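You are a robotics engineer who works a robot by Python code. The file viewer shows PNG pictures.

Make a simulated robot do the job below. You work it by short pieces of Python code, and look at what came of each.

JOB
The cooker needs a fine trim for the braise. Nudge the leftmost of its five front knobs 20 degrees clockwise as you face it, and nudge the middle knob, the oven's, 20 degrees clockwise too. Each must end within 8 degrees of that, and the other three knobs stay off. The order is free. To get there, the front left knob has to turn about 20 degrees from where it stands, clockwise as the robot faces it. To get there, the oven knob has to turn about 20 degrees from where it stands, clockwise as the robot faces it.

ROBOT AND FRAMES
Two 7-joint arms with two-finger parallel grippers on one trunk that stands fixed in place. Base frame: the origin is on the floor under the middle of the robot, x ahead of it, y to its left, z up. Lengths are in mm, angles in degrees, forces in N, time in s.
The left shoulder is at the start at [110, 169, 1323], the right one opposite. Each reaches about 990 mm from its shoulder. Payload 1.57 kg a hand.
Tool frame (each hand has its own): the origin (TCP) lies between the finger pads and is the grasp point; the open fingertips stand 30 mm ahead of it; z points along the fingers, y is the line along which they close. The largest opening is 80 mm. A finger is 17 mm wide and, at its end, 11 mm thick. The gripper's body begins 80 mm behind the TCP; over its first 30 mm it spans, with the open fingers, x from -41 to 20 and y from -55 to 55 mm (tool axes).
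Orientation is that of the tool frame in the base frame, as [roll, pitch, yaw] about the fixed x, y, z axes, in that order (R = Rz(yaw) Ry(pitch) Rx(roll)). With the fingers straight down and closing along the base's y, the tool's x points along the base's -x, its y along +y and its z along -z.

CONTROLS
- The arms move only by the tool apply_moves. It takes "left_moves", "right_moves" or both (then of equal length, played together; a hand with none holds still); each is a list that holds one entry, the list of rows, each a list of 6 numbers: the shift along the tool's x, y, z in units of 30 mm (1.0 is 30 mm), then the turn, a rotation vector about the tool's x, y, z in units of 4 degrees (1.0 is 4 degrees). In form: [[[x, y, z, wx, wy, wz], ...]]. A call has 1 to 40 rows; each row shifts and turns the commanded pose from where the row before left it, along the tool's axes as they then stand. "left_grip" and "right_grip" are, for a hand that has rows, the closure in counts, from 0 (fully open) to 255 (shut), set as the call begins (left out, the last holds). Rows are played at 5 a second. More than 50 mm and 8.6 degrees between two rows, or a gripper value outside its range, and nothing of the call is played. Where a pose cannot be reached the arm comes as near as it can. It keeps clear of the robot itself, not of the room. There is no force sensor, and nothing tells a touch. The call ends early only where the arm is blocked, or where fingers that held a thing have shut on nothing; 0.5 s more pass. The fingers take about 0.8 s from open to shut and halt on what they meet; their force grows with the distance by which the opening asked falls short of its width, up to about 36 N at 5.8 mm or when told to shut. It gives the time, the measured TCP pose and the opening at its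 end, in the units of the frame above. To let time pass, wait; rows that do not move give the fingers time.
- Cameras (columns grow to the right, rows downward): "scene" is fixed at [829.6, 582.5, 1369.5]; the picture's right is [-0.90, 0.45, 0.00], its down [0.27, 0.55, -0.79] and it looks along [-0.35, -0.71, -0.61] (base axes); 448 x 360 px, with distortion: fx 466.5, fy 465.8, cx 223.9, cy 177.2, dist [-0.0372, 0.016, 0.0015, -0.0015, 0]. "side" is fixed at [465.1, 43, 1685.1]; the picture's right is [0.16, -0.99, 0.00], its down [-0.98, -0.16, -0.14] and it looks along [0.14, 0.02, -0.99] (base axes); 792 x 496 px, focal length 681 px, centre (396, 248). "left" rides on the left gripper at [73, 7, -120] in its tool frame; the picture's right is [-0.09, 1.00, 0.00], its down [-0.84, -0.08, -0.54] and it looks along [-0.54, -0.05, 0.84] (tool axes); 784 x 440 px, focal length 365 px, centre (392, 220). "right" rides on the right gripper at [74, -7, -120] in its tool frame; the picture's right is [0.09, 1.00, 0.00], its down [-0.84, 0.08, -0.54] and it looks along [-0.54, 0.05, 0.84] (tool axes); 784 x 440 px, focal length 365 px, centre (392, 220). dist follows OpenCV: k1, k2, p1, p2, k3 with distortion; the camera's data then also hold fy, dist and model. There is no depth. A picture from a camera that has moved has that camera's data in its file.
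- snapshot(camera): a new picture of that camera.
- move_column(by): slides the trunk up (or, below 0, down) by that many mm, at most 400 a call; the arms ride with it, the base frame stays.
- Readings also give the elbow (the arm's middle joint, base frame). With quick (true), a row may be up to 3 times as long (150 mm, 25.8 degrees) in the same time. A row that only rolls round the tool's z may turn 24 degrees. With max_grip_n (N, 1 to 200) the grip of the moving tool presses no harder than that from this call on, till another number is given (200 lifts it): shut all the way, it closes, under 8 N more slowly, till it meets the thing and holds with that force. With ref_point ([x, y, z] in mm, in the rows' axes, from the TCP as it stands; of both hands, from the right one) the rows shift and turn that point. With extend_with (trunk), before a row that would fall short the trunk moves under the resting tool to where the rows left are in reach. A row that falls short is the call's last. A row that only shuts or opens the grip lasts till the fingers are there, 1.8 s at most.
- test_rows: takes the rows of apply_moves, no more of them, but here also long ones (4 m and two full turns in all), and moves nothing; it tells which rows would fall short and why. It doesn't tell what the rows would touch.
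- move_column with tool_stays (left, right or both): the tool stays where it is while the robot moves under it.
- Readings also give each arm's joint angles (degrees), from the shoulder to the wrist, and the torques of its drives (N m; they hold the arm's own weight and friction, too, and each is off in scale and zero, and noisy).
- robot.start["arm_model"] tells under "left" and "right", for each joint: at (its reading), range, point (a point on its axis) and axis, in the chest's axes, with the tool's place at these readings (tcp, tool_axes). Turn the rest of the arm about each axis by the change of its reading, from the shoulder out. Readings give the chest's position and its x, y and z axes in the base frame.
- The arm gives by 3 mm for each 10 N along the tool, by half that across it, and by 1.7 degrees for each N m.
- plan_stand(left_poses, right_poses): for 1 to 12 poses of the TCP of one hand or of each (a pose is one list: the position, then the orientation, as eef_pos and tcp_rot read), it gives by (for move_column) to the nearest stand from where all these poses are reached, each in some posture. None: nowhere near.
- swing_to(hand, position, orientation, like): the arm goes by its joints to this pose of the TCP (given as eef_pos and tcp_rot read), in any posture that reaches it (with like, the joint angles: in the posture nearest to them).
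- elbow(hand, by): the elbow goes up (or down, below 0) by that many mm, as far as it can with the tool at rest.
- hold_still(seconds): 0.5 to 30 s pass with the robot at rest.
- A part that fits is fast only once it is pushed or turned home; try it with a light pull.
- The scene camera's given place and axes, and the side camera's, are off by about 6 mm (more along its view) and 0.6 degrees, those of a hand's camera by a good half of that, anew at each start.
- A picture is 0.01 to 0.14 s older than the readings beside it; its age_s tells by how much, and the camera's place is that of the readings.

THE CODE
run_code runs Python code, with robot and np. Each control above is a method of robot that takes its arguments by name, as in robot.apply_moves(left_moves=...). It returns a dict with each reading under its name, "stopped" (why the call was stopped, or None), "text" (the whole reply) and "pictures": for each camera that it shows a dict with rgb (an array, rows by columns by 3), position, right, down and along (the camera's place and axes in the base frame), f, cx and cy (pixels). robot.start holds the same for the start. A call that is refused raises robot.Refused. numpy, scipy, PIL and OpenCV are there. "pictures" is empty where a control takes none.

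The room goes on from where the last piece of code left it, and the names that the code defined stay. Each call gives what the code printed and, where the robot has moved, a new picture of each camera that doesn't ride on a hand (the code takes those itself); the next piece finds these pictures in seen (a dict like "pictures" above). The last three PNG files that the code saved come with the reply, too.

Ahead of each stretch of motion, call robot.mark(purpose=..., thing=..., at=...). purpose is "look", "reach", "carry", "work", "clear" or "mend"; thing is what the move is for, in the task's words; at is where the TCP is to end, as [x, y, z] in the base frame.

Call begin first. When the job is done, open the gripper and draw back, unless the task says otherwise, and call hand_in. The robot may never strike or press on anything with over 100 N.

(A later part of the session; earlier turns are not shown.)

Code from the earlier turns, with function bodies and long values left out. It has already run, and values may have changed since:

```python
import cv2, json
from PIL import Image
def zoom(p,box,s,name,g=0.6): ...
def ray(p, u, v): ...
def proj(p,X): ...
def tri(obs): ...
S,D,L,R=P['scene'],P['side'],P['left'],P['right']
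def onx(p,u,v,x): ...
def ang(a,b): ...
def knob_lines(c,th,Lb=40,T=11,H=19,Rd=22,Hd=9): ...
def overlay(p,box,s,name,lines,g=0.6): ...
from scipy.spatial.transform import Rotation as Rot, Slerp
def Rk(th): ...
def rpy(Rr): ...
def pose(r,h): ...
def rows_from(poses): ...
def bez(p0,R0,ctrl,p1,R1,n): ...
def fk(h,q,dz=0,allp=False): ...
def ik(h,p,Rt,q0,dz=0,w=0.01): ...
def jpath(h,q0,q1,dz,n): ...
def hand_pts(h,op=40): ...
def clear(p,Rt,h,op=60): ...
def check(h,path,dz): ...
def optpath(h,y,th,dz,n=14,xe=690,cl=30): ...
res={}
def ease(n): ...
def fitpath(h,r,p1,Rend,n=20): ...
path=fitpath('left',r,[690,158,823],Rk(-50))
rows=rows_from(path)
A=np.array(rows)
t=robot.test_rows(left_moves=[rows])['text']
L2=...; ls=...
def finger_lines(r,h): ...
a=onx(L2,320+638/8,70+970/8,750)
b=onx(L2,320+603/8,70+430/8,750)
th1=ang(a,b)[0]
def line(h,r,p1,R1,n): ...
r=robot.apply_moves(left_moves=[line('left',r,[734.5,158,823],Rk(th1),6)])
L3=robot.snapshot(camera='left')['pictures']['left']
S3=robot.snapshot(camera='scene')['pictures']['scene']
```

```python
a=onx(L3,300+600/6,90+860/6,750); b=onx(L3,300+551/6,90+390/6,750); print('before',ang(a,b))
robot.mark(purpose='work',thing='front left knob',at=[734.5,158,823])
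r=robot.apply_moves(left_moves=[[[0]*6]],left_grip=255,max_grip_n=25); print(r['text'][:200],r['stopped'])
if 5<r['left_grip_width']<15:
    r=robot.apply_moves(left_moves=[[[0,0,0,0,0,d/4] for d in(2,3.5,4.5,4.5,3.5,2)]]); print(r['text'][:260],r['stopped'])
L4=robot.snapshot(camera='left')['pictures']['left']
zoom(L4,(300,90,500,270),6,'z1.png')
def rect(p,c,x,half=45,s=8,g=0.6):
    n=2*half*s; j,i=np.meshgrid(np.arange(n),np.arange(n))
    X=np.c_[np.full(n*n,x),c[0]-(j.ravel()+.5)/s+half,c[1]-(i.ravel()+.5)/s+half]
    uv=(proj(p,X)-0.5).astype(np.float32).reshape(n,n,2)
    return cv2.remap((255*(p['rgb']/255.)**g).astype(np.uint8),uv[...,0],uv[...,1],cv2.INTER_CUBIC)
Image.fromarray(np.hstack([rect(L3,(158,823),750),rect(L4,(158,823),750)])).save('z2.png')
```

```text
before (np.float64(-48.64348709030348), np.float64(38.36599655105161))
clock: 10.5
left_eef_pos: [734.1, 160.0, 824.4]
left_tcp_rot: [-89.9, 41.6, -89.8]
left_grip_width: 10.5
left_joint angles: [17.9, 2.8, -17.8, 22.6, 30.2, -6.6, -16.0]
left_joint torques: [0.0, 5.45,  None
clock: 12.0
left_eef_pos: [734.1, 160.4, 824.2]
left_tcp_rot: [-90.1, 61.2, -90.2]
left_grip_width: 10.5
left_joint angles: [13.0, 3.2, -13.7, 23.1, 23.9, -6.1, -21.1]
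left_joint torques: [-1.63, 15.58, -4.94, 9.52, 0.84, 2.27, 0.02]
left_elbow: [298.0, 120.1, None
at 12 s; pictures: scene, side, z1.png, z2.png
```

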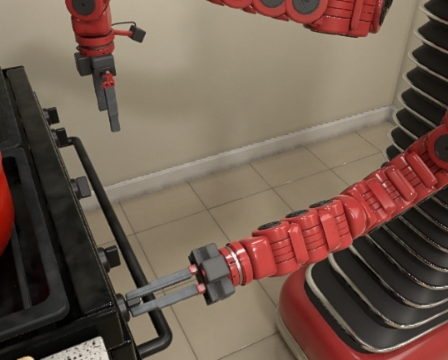

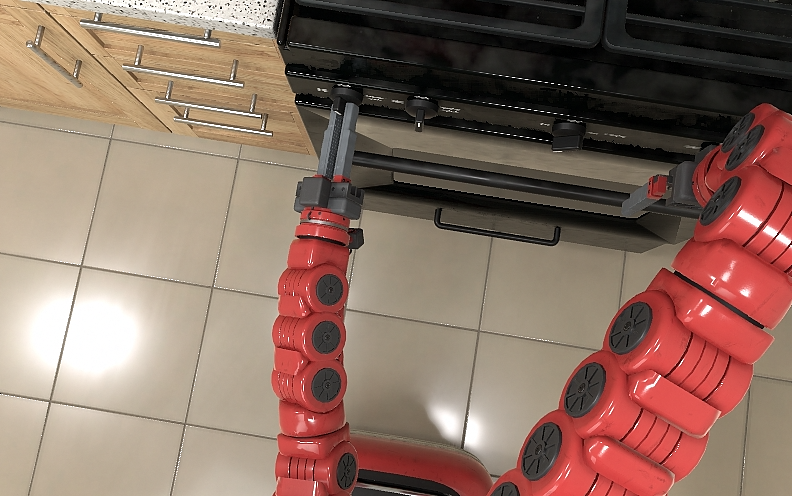

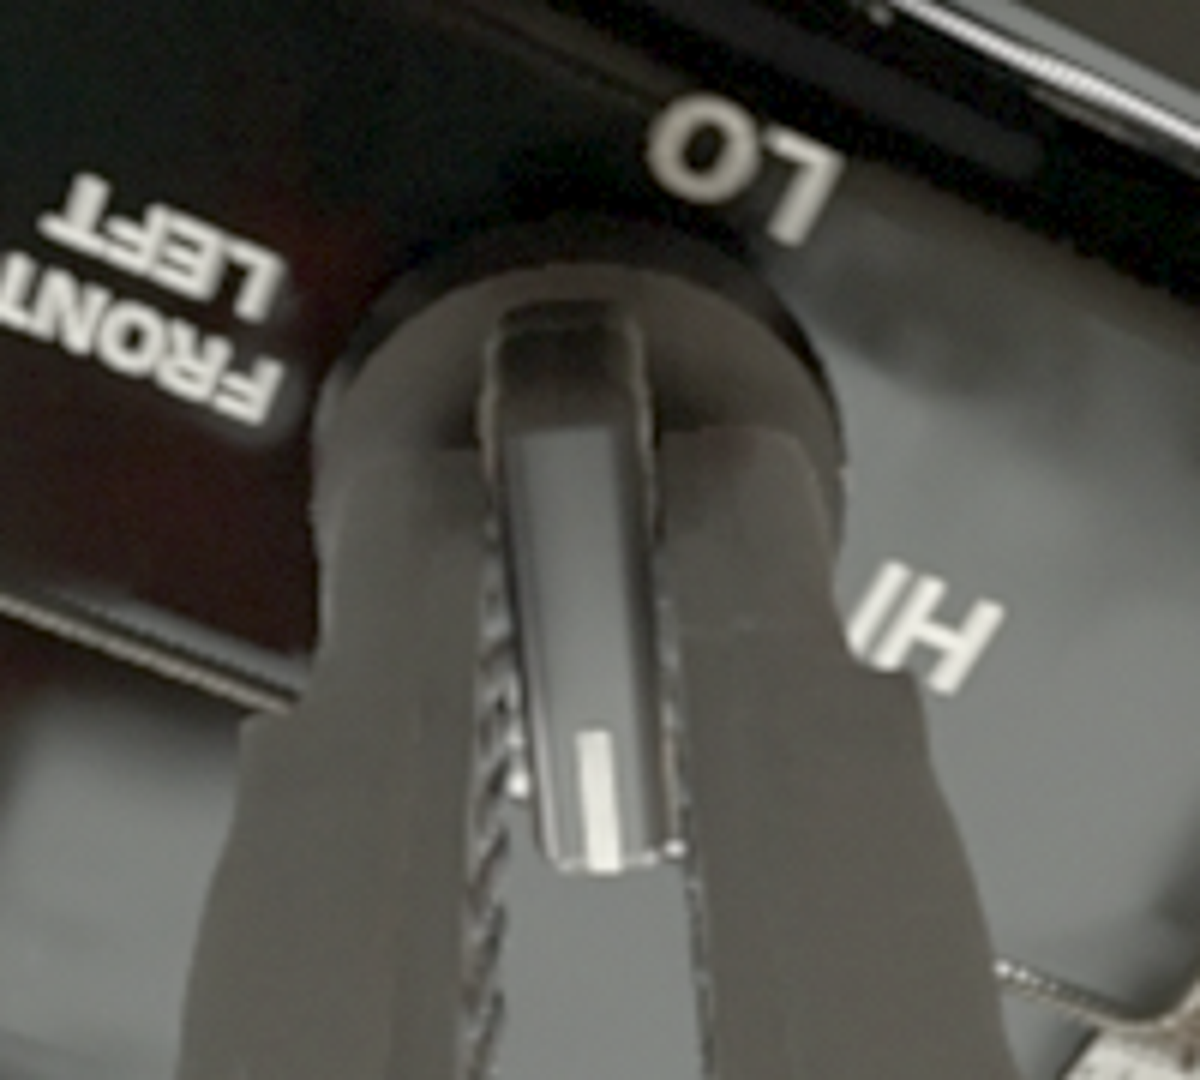

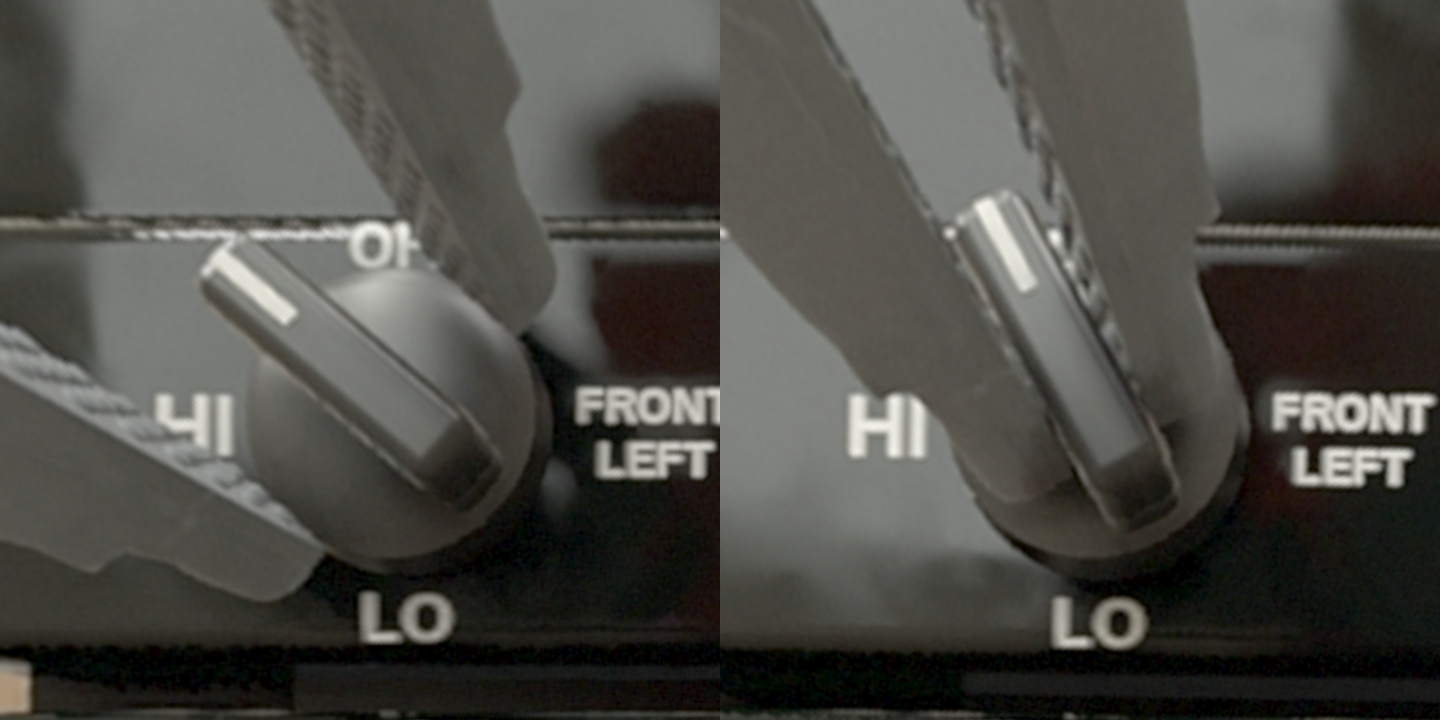

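```python
a=onx(L4,300+606/6,90+866/6,750); b=onx(L4,300+563/6,90+395/6,750); print('after',ang(a,b))
robot.mark(purpose='clear',thing='front left knob',at=[660,158,823])
r=robot.apply_moves(left_moves=[[[0]*6]],left_grip=135); print(r['left_grip_width'])
r=robot.apply_moves(left_moves=[[[0,0,-d/30,0,0,0] for d in(7,13,17,17,13,7)]]); print(r['text'],r['stopped'])
L5=robot.snapshot(camera='left')['pictures']['left']
Image.fromarray(np.hstack([rect(L2,(158,823),750),rect(L5,(158,823),750)])).save('z1.png')
path=fitpath('right',r,[690,-137.5,823],Rk(52)); rows=rows_from(path)
A=np.array(rows); print(np.linalg.norm(A[:,:3],axis=1).max()*30,np.linalg.norm(A[:,3:],axis=1).max()*4, min(clear(a,b,'right',45) for a,b in path))
t=robot.test_rows(right_moves=[rows])['text']; print(t)
if 'every row' in t and np.linalg.norm(A[:,3:],axis=1).max()*4<8.5:
    robot.mark(purpose='reach',thing='oven knob',at=[690,-137.5,823])
    r=robot.apply_moves(right_moves=[rows],right_grip=135); print(r['text'])
    R2=robot.snapshot(camera='right')['pictures']['right']
    ls=knob_lines([751,-138,823],-128,Lb=39,Rd=21)
    overlay(R2,(0,0,784,440),2,'z2.png',ls)
    overlay(R2,(280,70,500,250),6,'z3.png',ls+finger_lines(r,'right'))
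```

```text
after (np.float64(-28.688073693027373), np.float64(38.503348328127906))
38.0
clock: 14.5
left_eef_pos: [659.3, 159.0, 824.7]
left_tcp_rot: [-89.7, 61.4, -89.4]
left_grip_width: 38.0
left_joint angles: [8.1, -1.5, -14.1, 28.1, 23.3, -7.9, -21.6]
left_joint torques: [-1.27, 7.41, -2.94, 2.49, 0.65, 0.27, 0.12]
left_elbow: [229.0, 101.2, 777.6]
right_eef_pos: [668.7, -245.9, 916.0]
right_tcp_rot: [-179.9, -0.1, 180.0]
right_grip_width: 80.0
right_joint angles: [-36.2, 35.8, 28.6, 2.1, -15.4, -35.8, -24.4]
right_joint torques: [-0.87, 10.26, -1.82, 3.09, -0.13, -0.14, 0.11]
right_elbow: [488.2, -164.8, 1163.8]
left joints allow a turn about the tool's z of: [300.0, -250.0]
trunk travel left (down, up): [-547.0, 343.0]
chest position: [3.7, -0.1, 1147.1]
chest axes: [[1.0, 0.0, -0.0027], [0.0, 1.0, 0.0001], [0.0027, -0.0001, 1.0]] None
15.110825989775645 7.650662165920069 28.43312445149491
every row is in reach
clock: 20.2
left_eef_pos: [659.2, 158.8, 824.3]
left_tcp_rot: [-89.7, 61.4, -89.4]
left_grip_width: 38.0
left_joint angles: [8.5, -1.5, -14.4, 28.0, 24.2, -7.9, -23.0]
left_joint torques: [-0.67, 7.55, -2.79, 2.36, 0.6, 0.4, 0.06]
left_elbow: [230.0, 103.0, 782.7]
right_eef_pos: [688.2, -140.7, 824.6]
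right_tcp_rot: [90.2, 37.9, 90.3]
right_grip_width: 37.7
right_joint angles: [-12.6, 0.7, 8.0, 26.6, -28.4, -8.2, 94.7]
right_joint torques: [-0.31, 9.03, 1.69, 3.2, -0.63, 0.81, 0.18]
right_elbow: [255.2, -189.8, 777.4]
right joints allow a turn about the tool's z of: [230.0, -330.0]
trunk travel left (down, up): [-547.0, 343.0]
chest position: [2.9, 0.9, 1147.3]
chest axes: [[1.0, 0.0, -0.002], [0.0, 1.0, 0.0001], [0.002, -0.0001, 1.0]]
at 20 s; pictures: scene, side, z1.png, z2.png, z3.png
```

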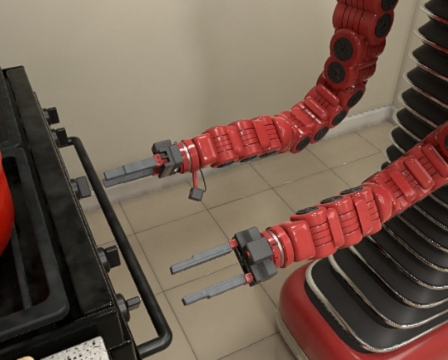

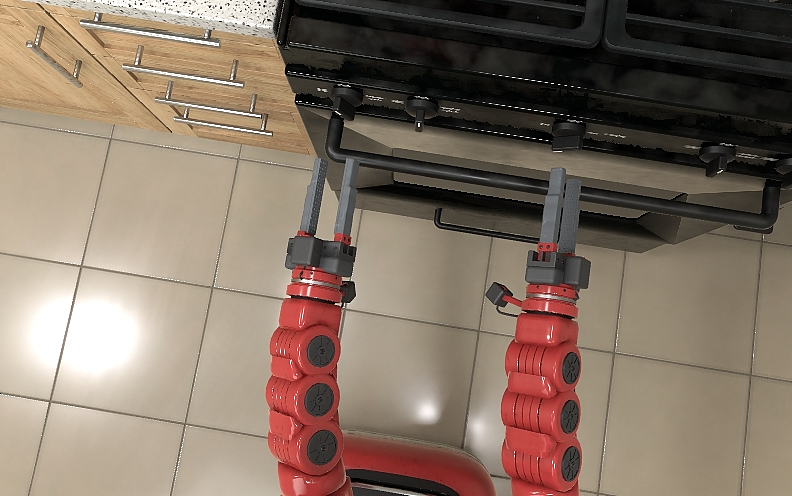

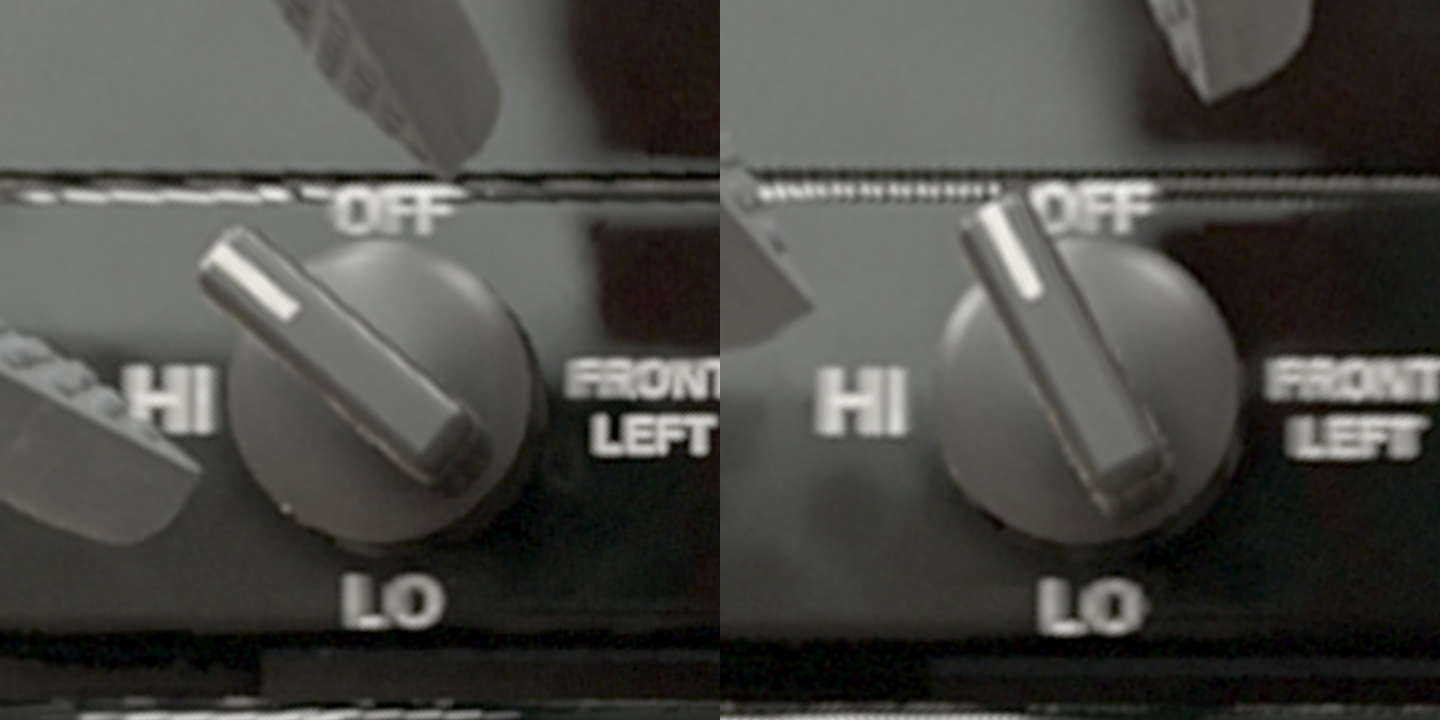

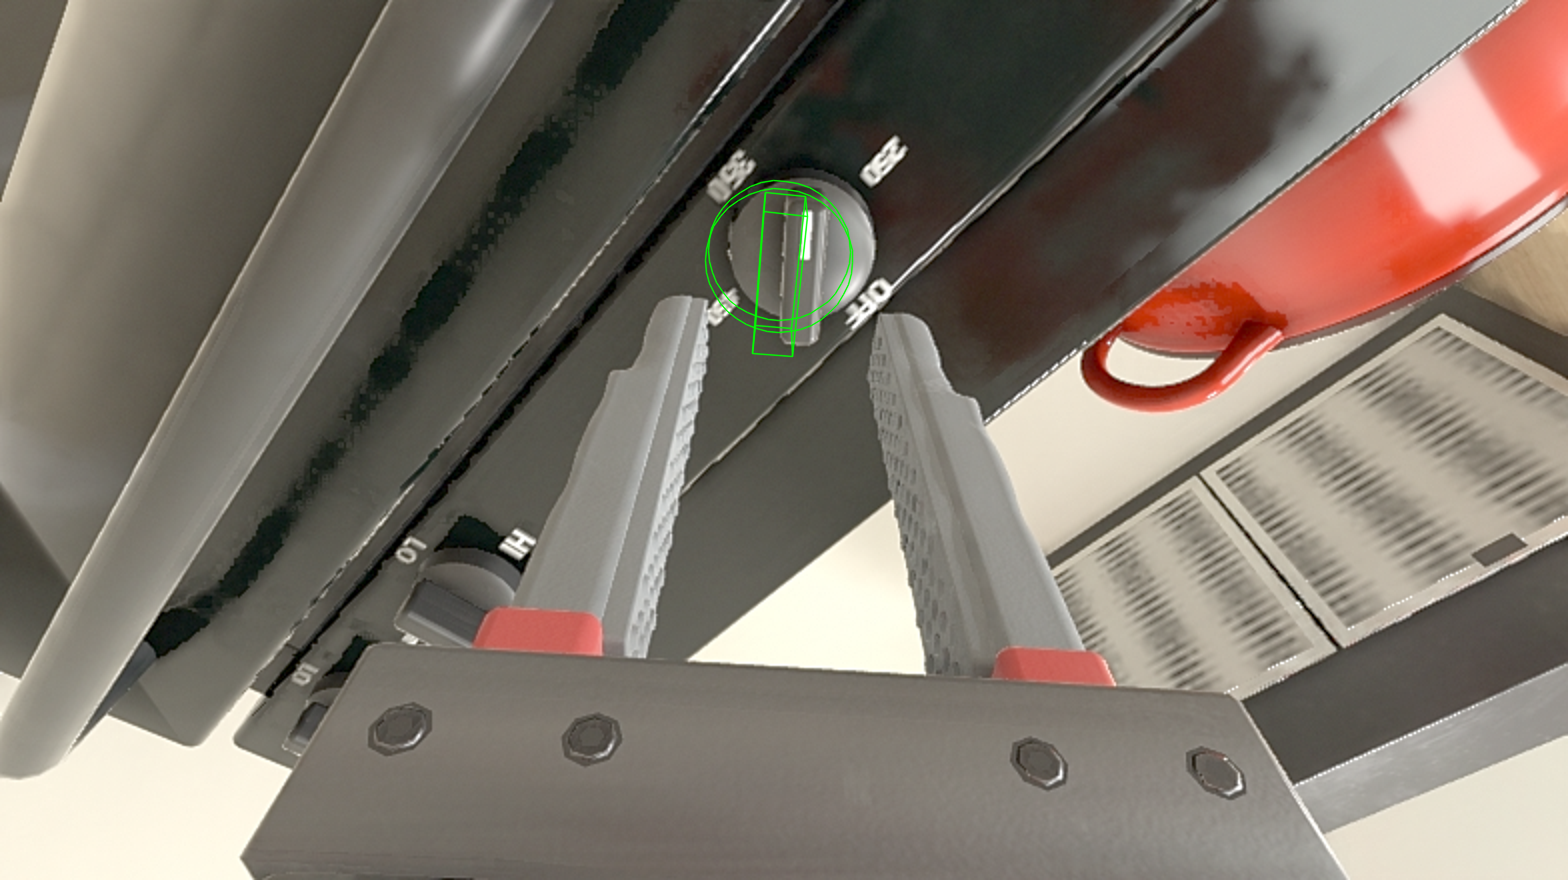

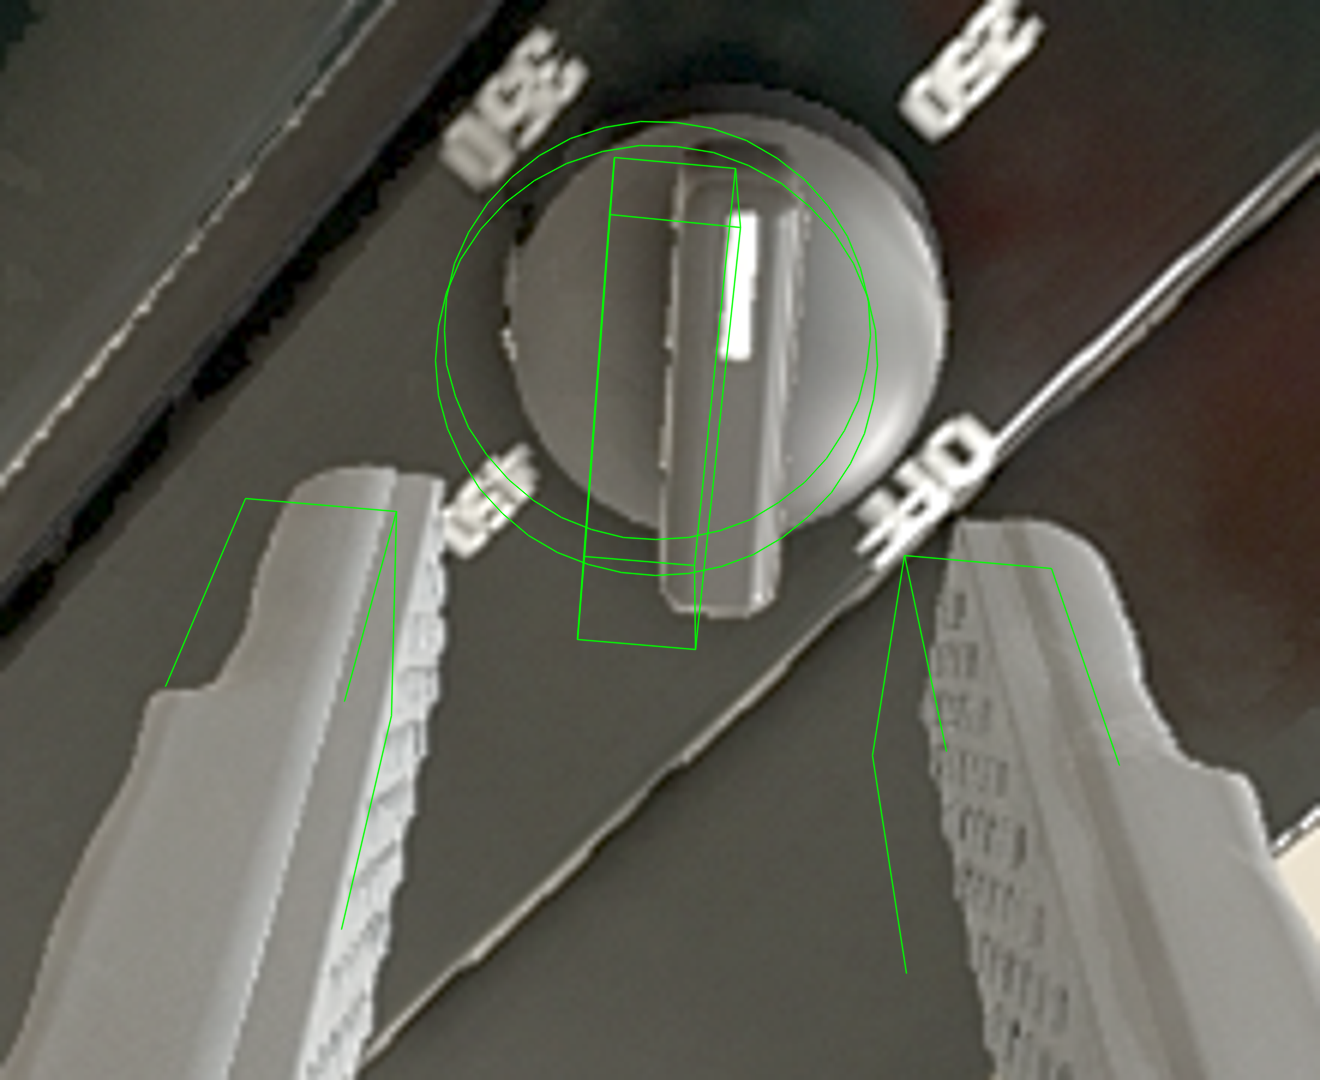

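```python
a=onx(R2,280+743/6,70+212/6,751); b=onx(R2,280+718/6,70+608/6,751); print(a,b,ang(a,b))
ls=knob_lines([751,-136.5,824.7],ang(a,b)[0],Lb=39,Rd=21)
overlay(seen['scene'],(50,140,170,220),10,'z1.png',ls+finger_lines(r,'right'))
overlay(seen['side'],(520,105,620,215),9,'z2.png',ls+finger_lines(r,'right'))
Image.fromarray(rect(R2,(-133,826),751)).save('z3.png')
```

```text
[ 751.  -118.2  814.7] [ 751.  -145.5  838. ] (np.float64(-130.5493598887949), np.float64(35.92849631049121))
at 20 s; pictures: z1.png, z2.png, z3.png
```

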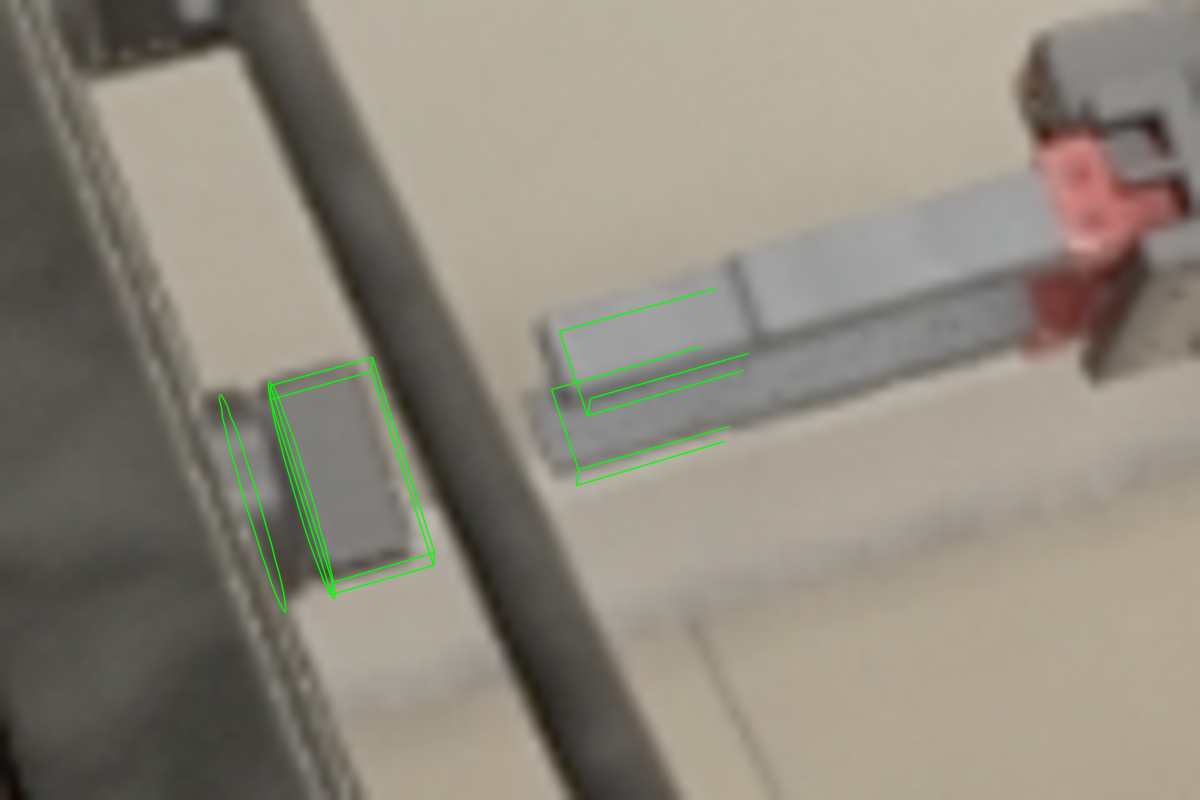

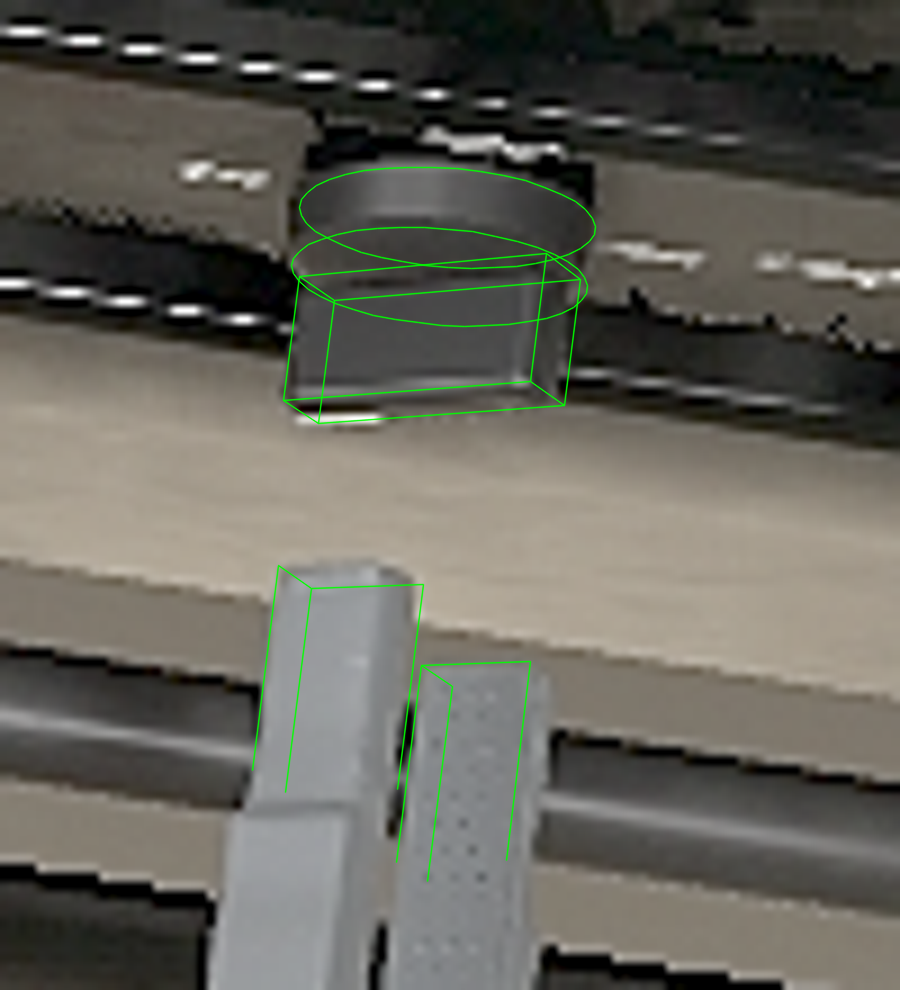

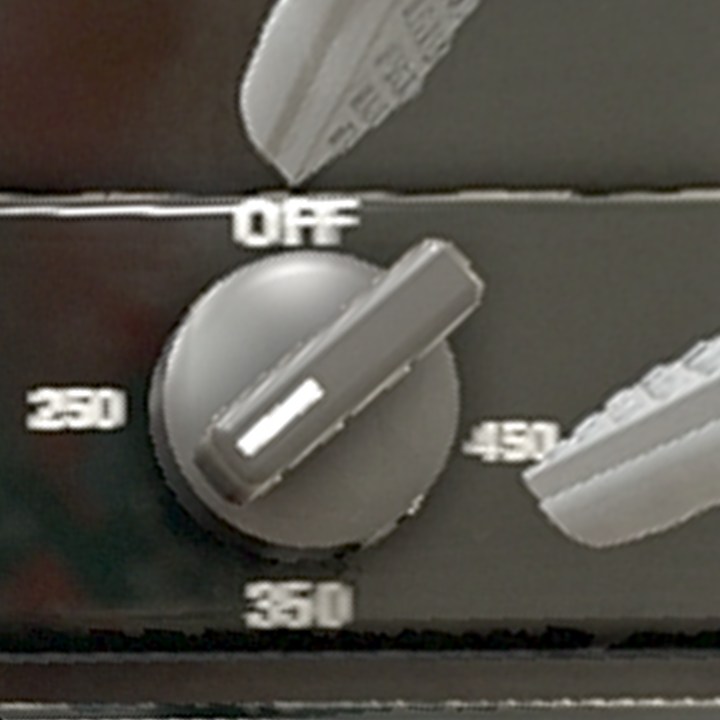

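```python
robot.mark(purpose='reach',thing='oven knob',at=[735.5,-136.5,824.7])
r=robot.apply_moves(right_moves=[line('right',r,[735.5,-136.5,824.7],Rk(49.8),6)]); print(r['text'])
R3=robot.snapshot(camera='right')['pictures']['right']; S3=robot.snapshot(camera='scene')['pictures']['scene']
zoom(R3,(300,80,500,260),6,'z1.png'); zoom(S3,(50,140,170,220),10,'z2.png')
```

```text
clock: 22.0
left_eef_pos: [659.1, 158.8, 824.4]
left_tcp_rot: [-89.7, 61.4, -89.4]
left_grip_width: 38.0
left_joint angles: [8.5, -1.6, -14.4, 28.0, 24.2, -7.9, -23.0]
left_joint torques: [-0.78, 7.4, -2.93, 2.82, 0.62, 0.41, 0.09]
left_elbow: [230.0, 103.0, 782.7]
right_eef_pos: [736.4, -134.4, 825.0]
right_tcp_rot: [89.7, 40.3, 89.8]
right_grip_width: 37.7
right_joint angles: [-12.9, 3.9, 6.6, 23.2, -31.4, -6.5, 92.6]
right_joint torques: [-0.76, 10.37, 2.29, 4.35, -0.44, 0.67, 0.07]
right_elbow: [301.1, -174.0, 782.6]
right joints allow a turn about the tool's z of: [240.0, -330.0]
trunk travel left (down, up): [-547.0, 343.0]
chest position: [3.0, 0.9, 1147.3]
chest axes: [[1.0, 0.0, -0.0021], [0.0, 1.0, 0.0001], [0.0021, -0.0001, 1.0]]
at 22 s; pictures: scene, side, z1.png, z2.png
```

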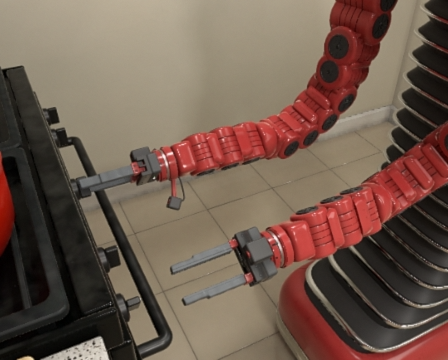

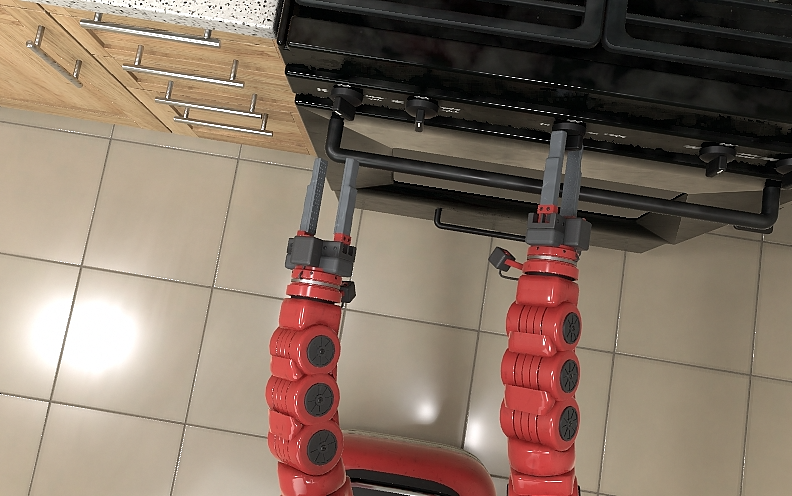

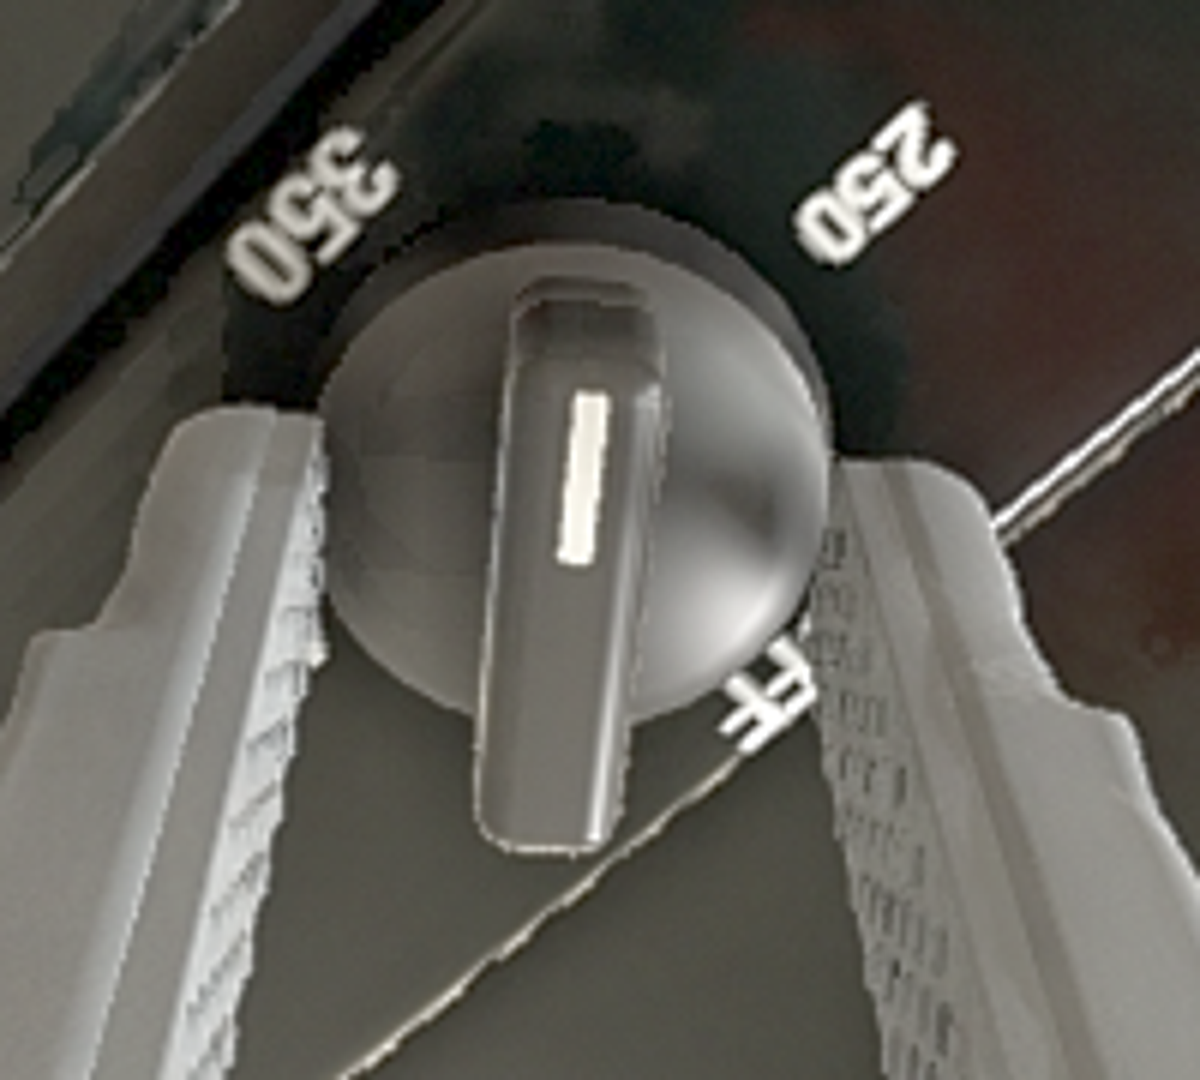

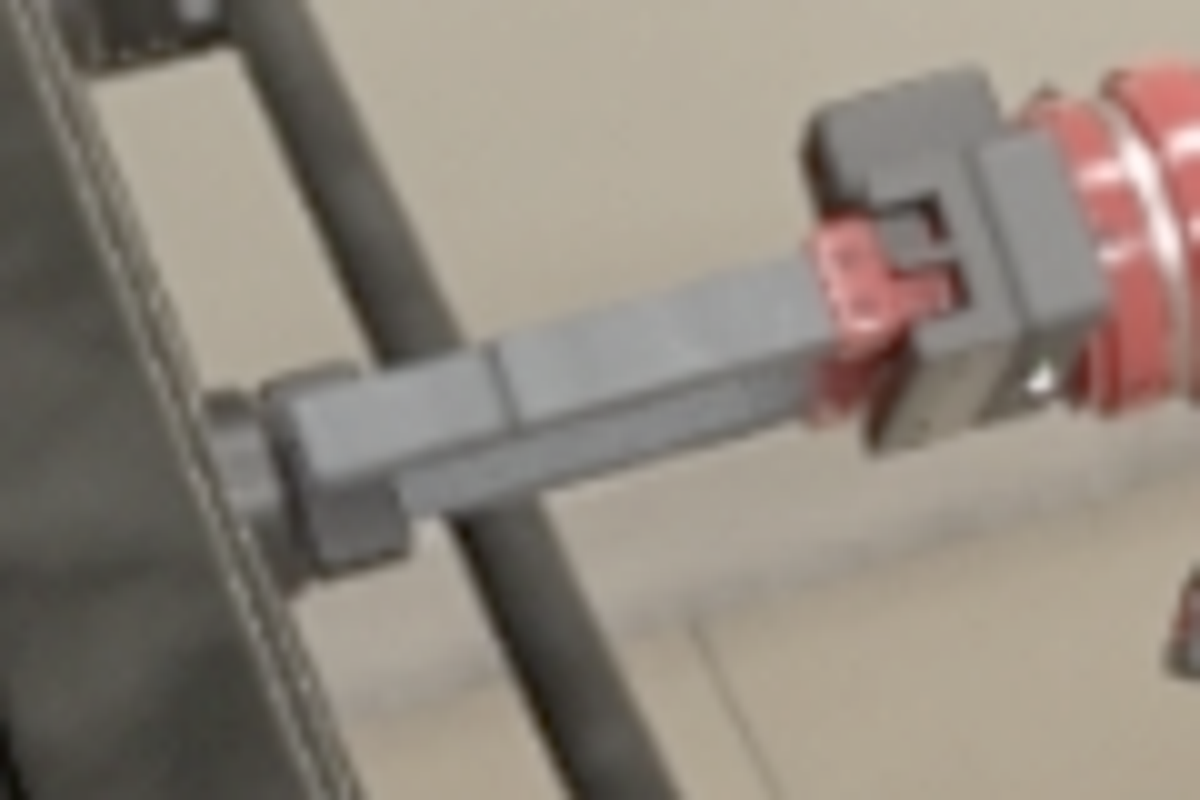

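```python
a=onx(R3,300+591/6,80+393/6,751); b=onx(R3,300+548/6,80+845/6,751); print('before',ang(a,b))
robot.mark(purpose='work',thing='oven knob',at=[736,-135.5,824.7])
r=robot.apply_moves(right_moves=[[[0]*6]],right_grip=255,max_grip_n=25); print(r['right_eef_pos'],r['right_tcp_rot'],r['right_grip_width'],r['stopped'])
if 5<r['right_grip_width']<15:
    r=robot.apply_moves(right_moves=[[[0,0,0,0,0,d/4] for d in(2,3.5,4.5,4.5,3.5,2)]]); print(r['right_eef_pos'],r['right_tcp_rot'],r['right_grip_width'],r['right_joint torques'],r['stopped'])
R4=robot.snapshot(camera='right')['pictures']['right']
zoom(R4,(300,80,500,260),6,'z1.png')
Image.fromarray(np.hstack([rect(R3,(-133,826),751),rect(R4,(-133,826),751)])).save('z2.png')
```

```text
before (np.float64(-131.02930249524323), np.float64(35.08035238035427))
[736.7, -135.1, 825.7] [89.9, 40.3, 89.8] 11.2 None
[736.7, -135.1, 825.5] [89.8, 20.4, 89.6] 11.2 [-1.89, 2.03, 0.6, -1.88, 0.04, -0.79, 0.19] None
at 25 s; pictures: scene, side, z1.png, z2.png
```

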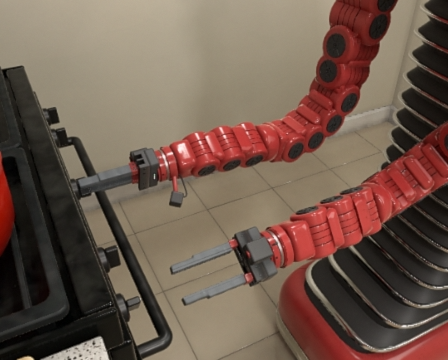

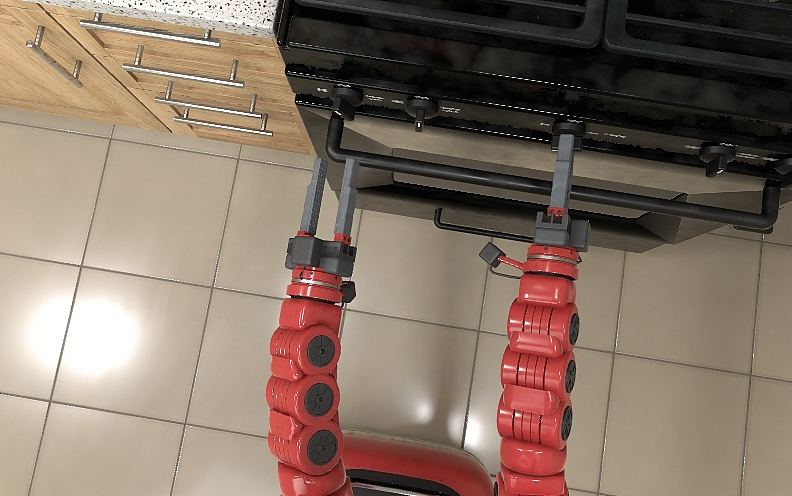

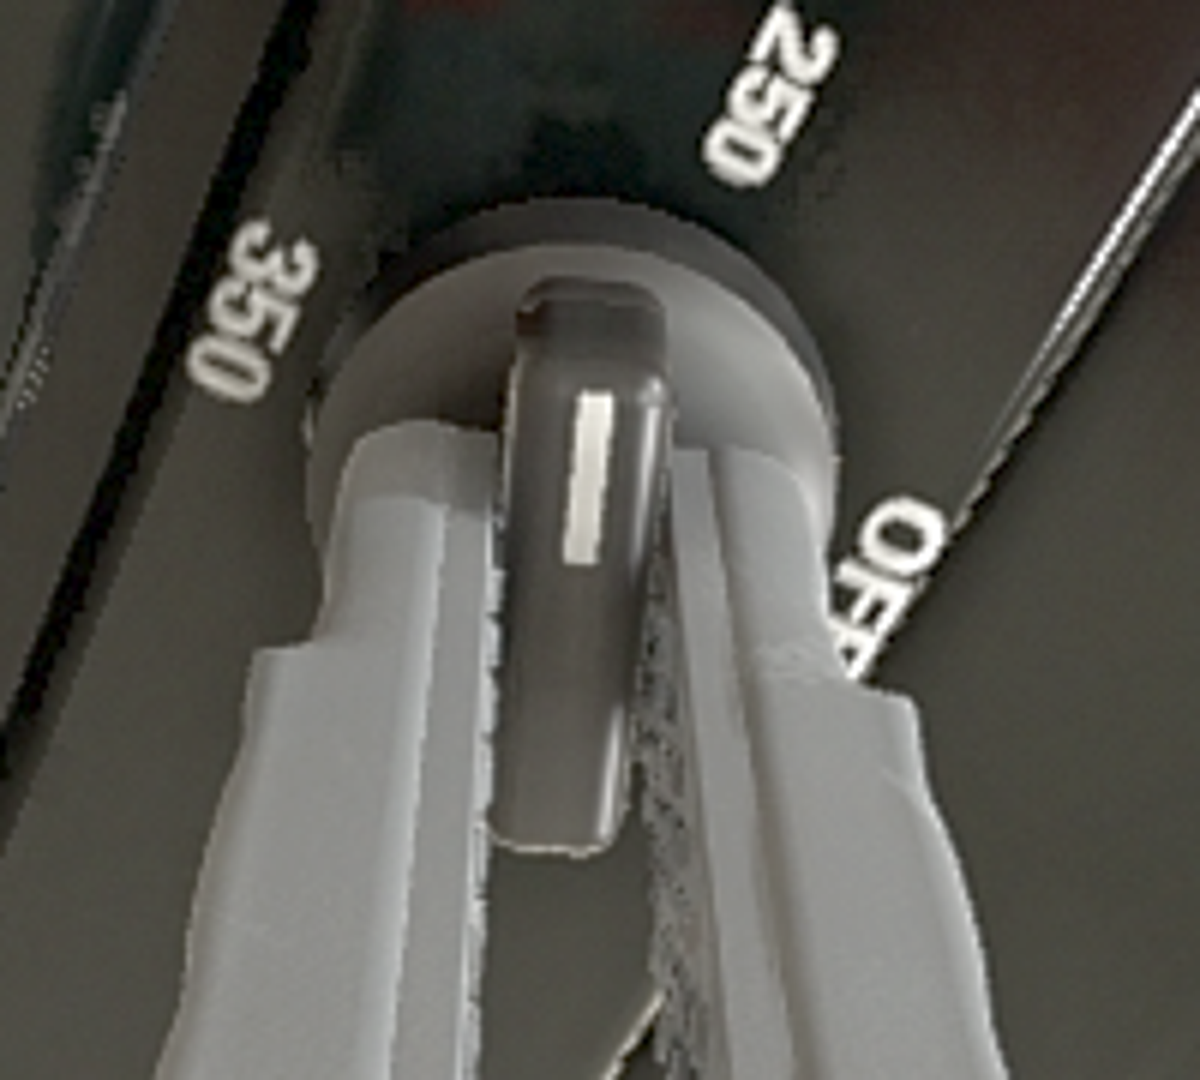

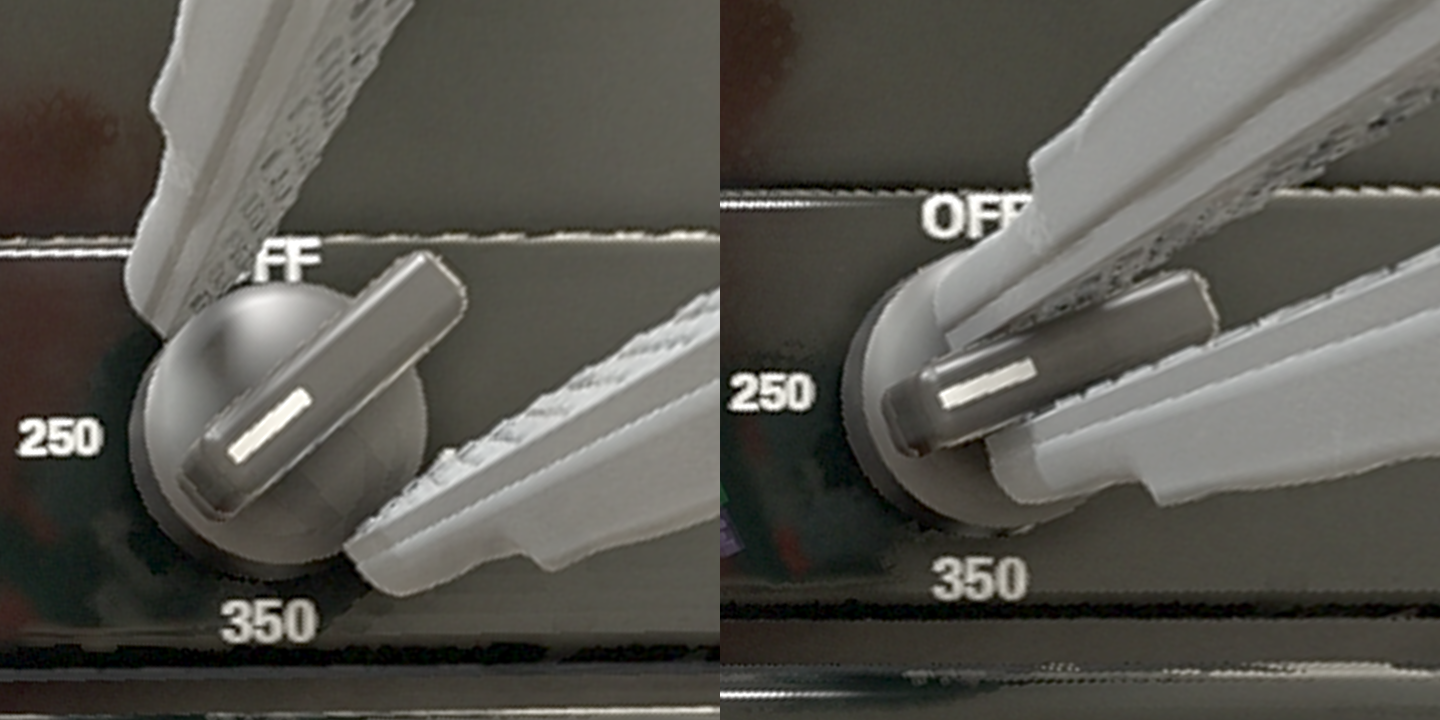

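```python
a=onx(R4,300+596/6,80+393/6,751); b=onx(R4,300+555/6,80+845/6,751); print('after',ang(a,b))
robot.mark(purpose='clear',thing='oven knob',at=[662,-135.5,825])
r=robot.apply_moves(right_moves=[[[0]*6]],right_grip=135); print(r['right_grip_width'])
r=robot.apply_moves(right_moves=[[[0,0,-d/30,0,0,0] for d in(7,13,17,17,13,7)]]); print(r['text'],r['stopped'])
R5=robot.snapshot(camera='right')['pictures']['right']; L6=robot.snapshot(camera='left')['pictures']['left']; D6=robot.snapshot(camera='side')['pictures']['side']; S6=robot.snapshot(camera='scene')['pictures']['scene']
Image.fromarray(np.hstack([rect(L6,(158,823),750),rect(R5,(-133,826),751)])).save('z1.png')
zoom(D6,(300,60,792,200),3,'z2.png')
Image.fromarray(np.hstack([cv2.resize((255*(p['rgb'][90:360,20:180]/255.)**.6).astype(np.uint8),None,fx=4,fy=4,interpolation=cv2.INTER_CUBIC) for p in(S,S6)])).save('z3.png')
```

```text
after (np.float64(-111.21759108292498), np.float64(35.228744676479074))
38.0
clock: 28.2
left_eef_pos: [659.2, 158.8, 824.3]
left_tcp_rot: [-89.7, 61.4, -89.4]
left_grip_width: 38.0
left_joint angles: [8.5, -1.5, -14.5, 28.0, 24.1, -7.9, -23.1]
left_joint torques: [-0.51, 7.44, -3.16, 2.48, 0.49, 0.45, 0.07]
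left_elbow: [227.4, 99.9, 779.4]
right_eef_pos: [661.0, -133.2, 824.3]
right_tcp_rot: [90.0, 20.0, 89.7]
right_grip_width: 38.0
right_joint angles: [-9.5, -0.9, 2.5, 28.3, -25.7, -7.8, 98.7]
right_joint torques: [-0.33, 7.98, 1.25, 4.1, -0.51, 0.54, 0.07]
right_elbow: [230.2, -165.5, 765.4]
right joints allow a turn about the tool's z of: [210.0, -340.0]
trunk travel left (down, up): [-547.0, 343.0]
chest position: [2.7, 0.9, 1146.8]
chest axes: [[1.0, 0.0, -0.0018], [0.0, 1.0, 0.0001], [0.0018, -0.0001, 1.0]] None
at 28 s; pictures: scene, side, z1.png, z2.png, z3.png
```

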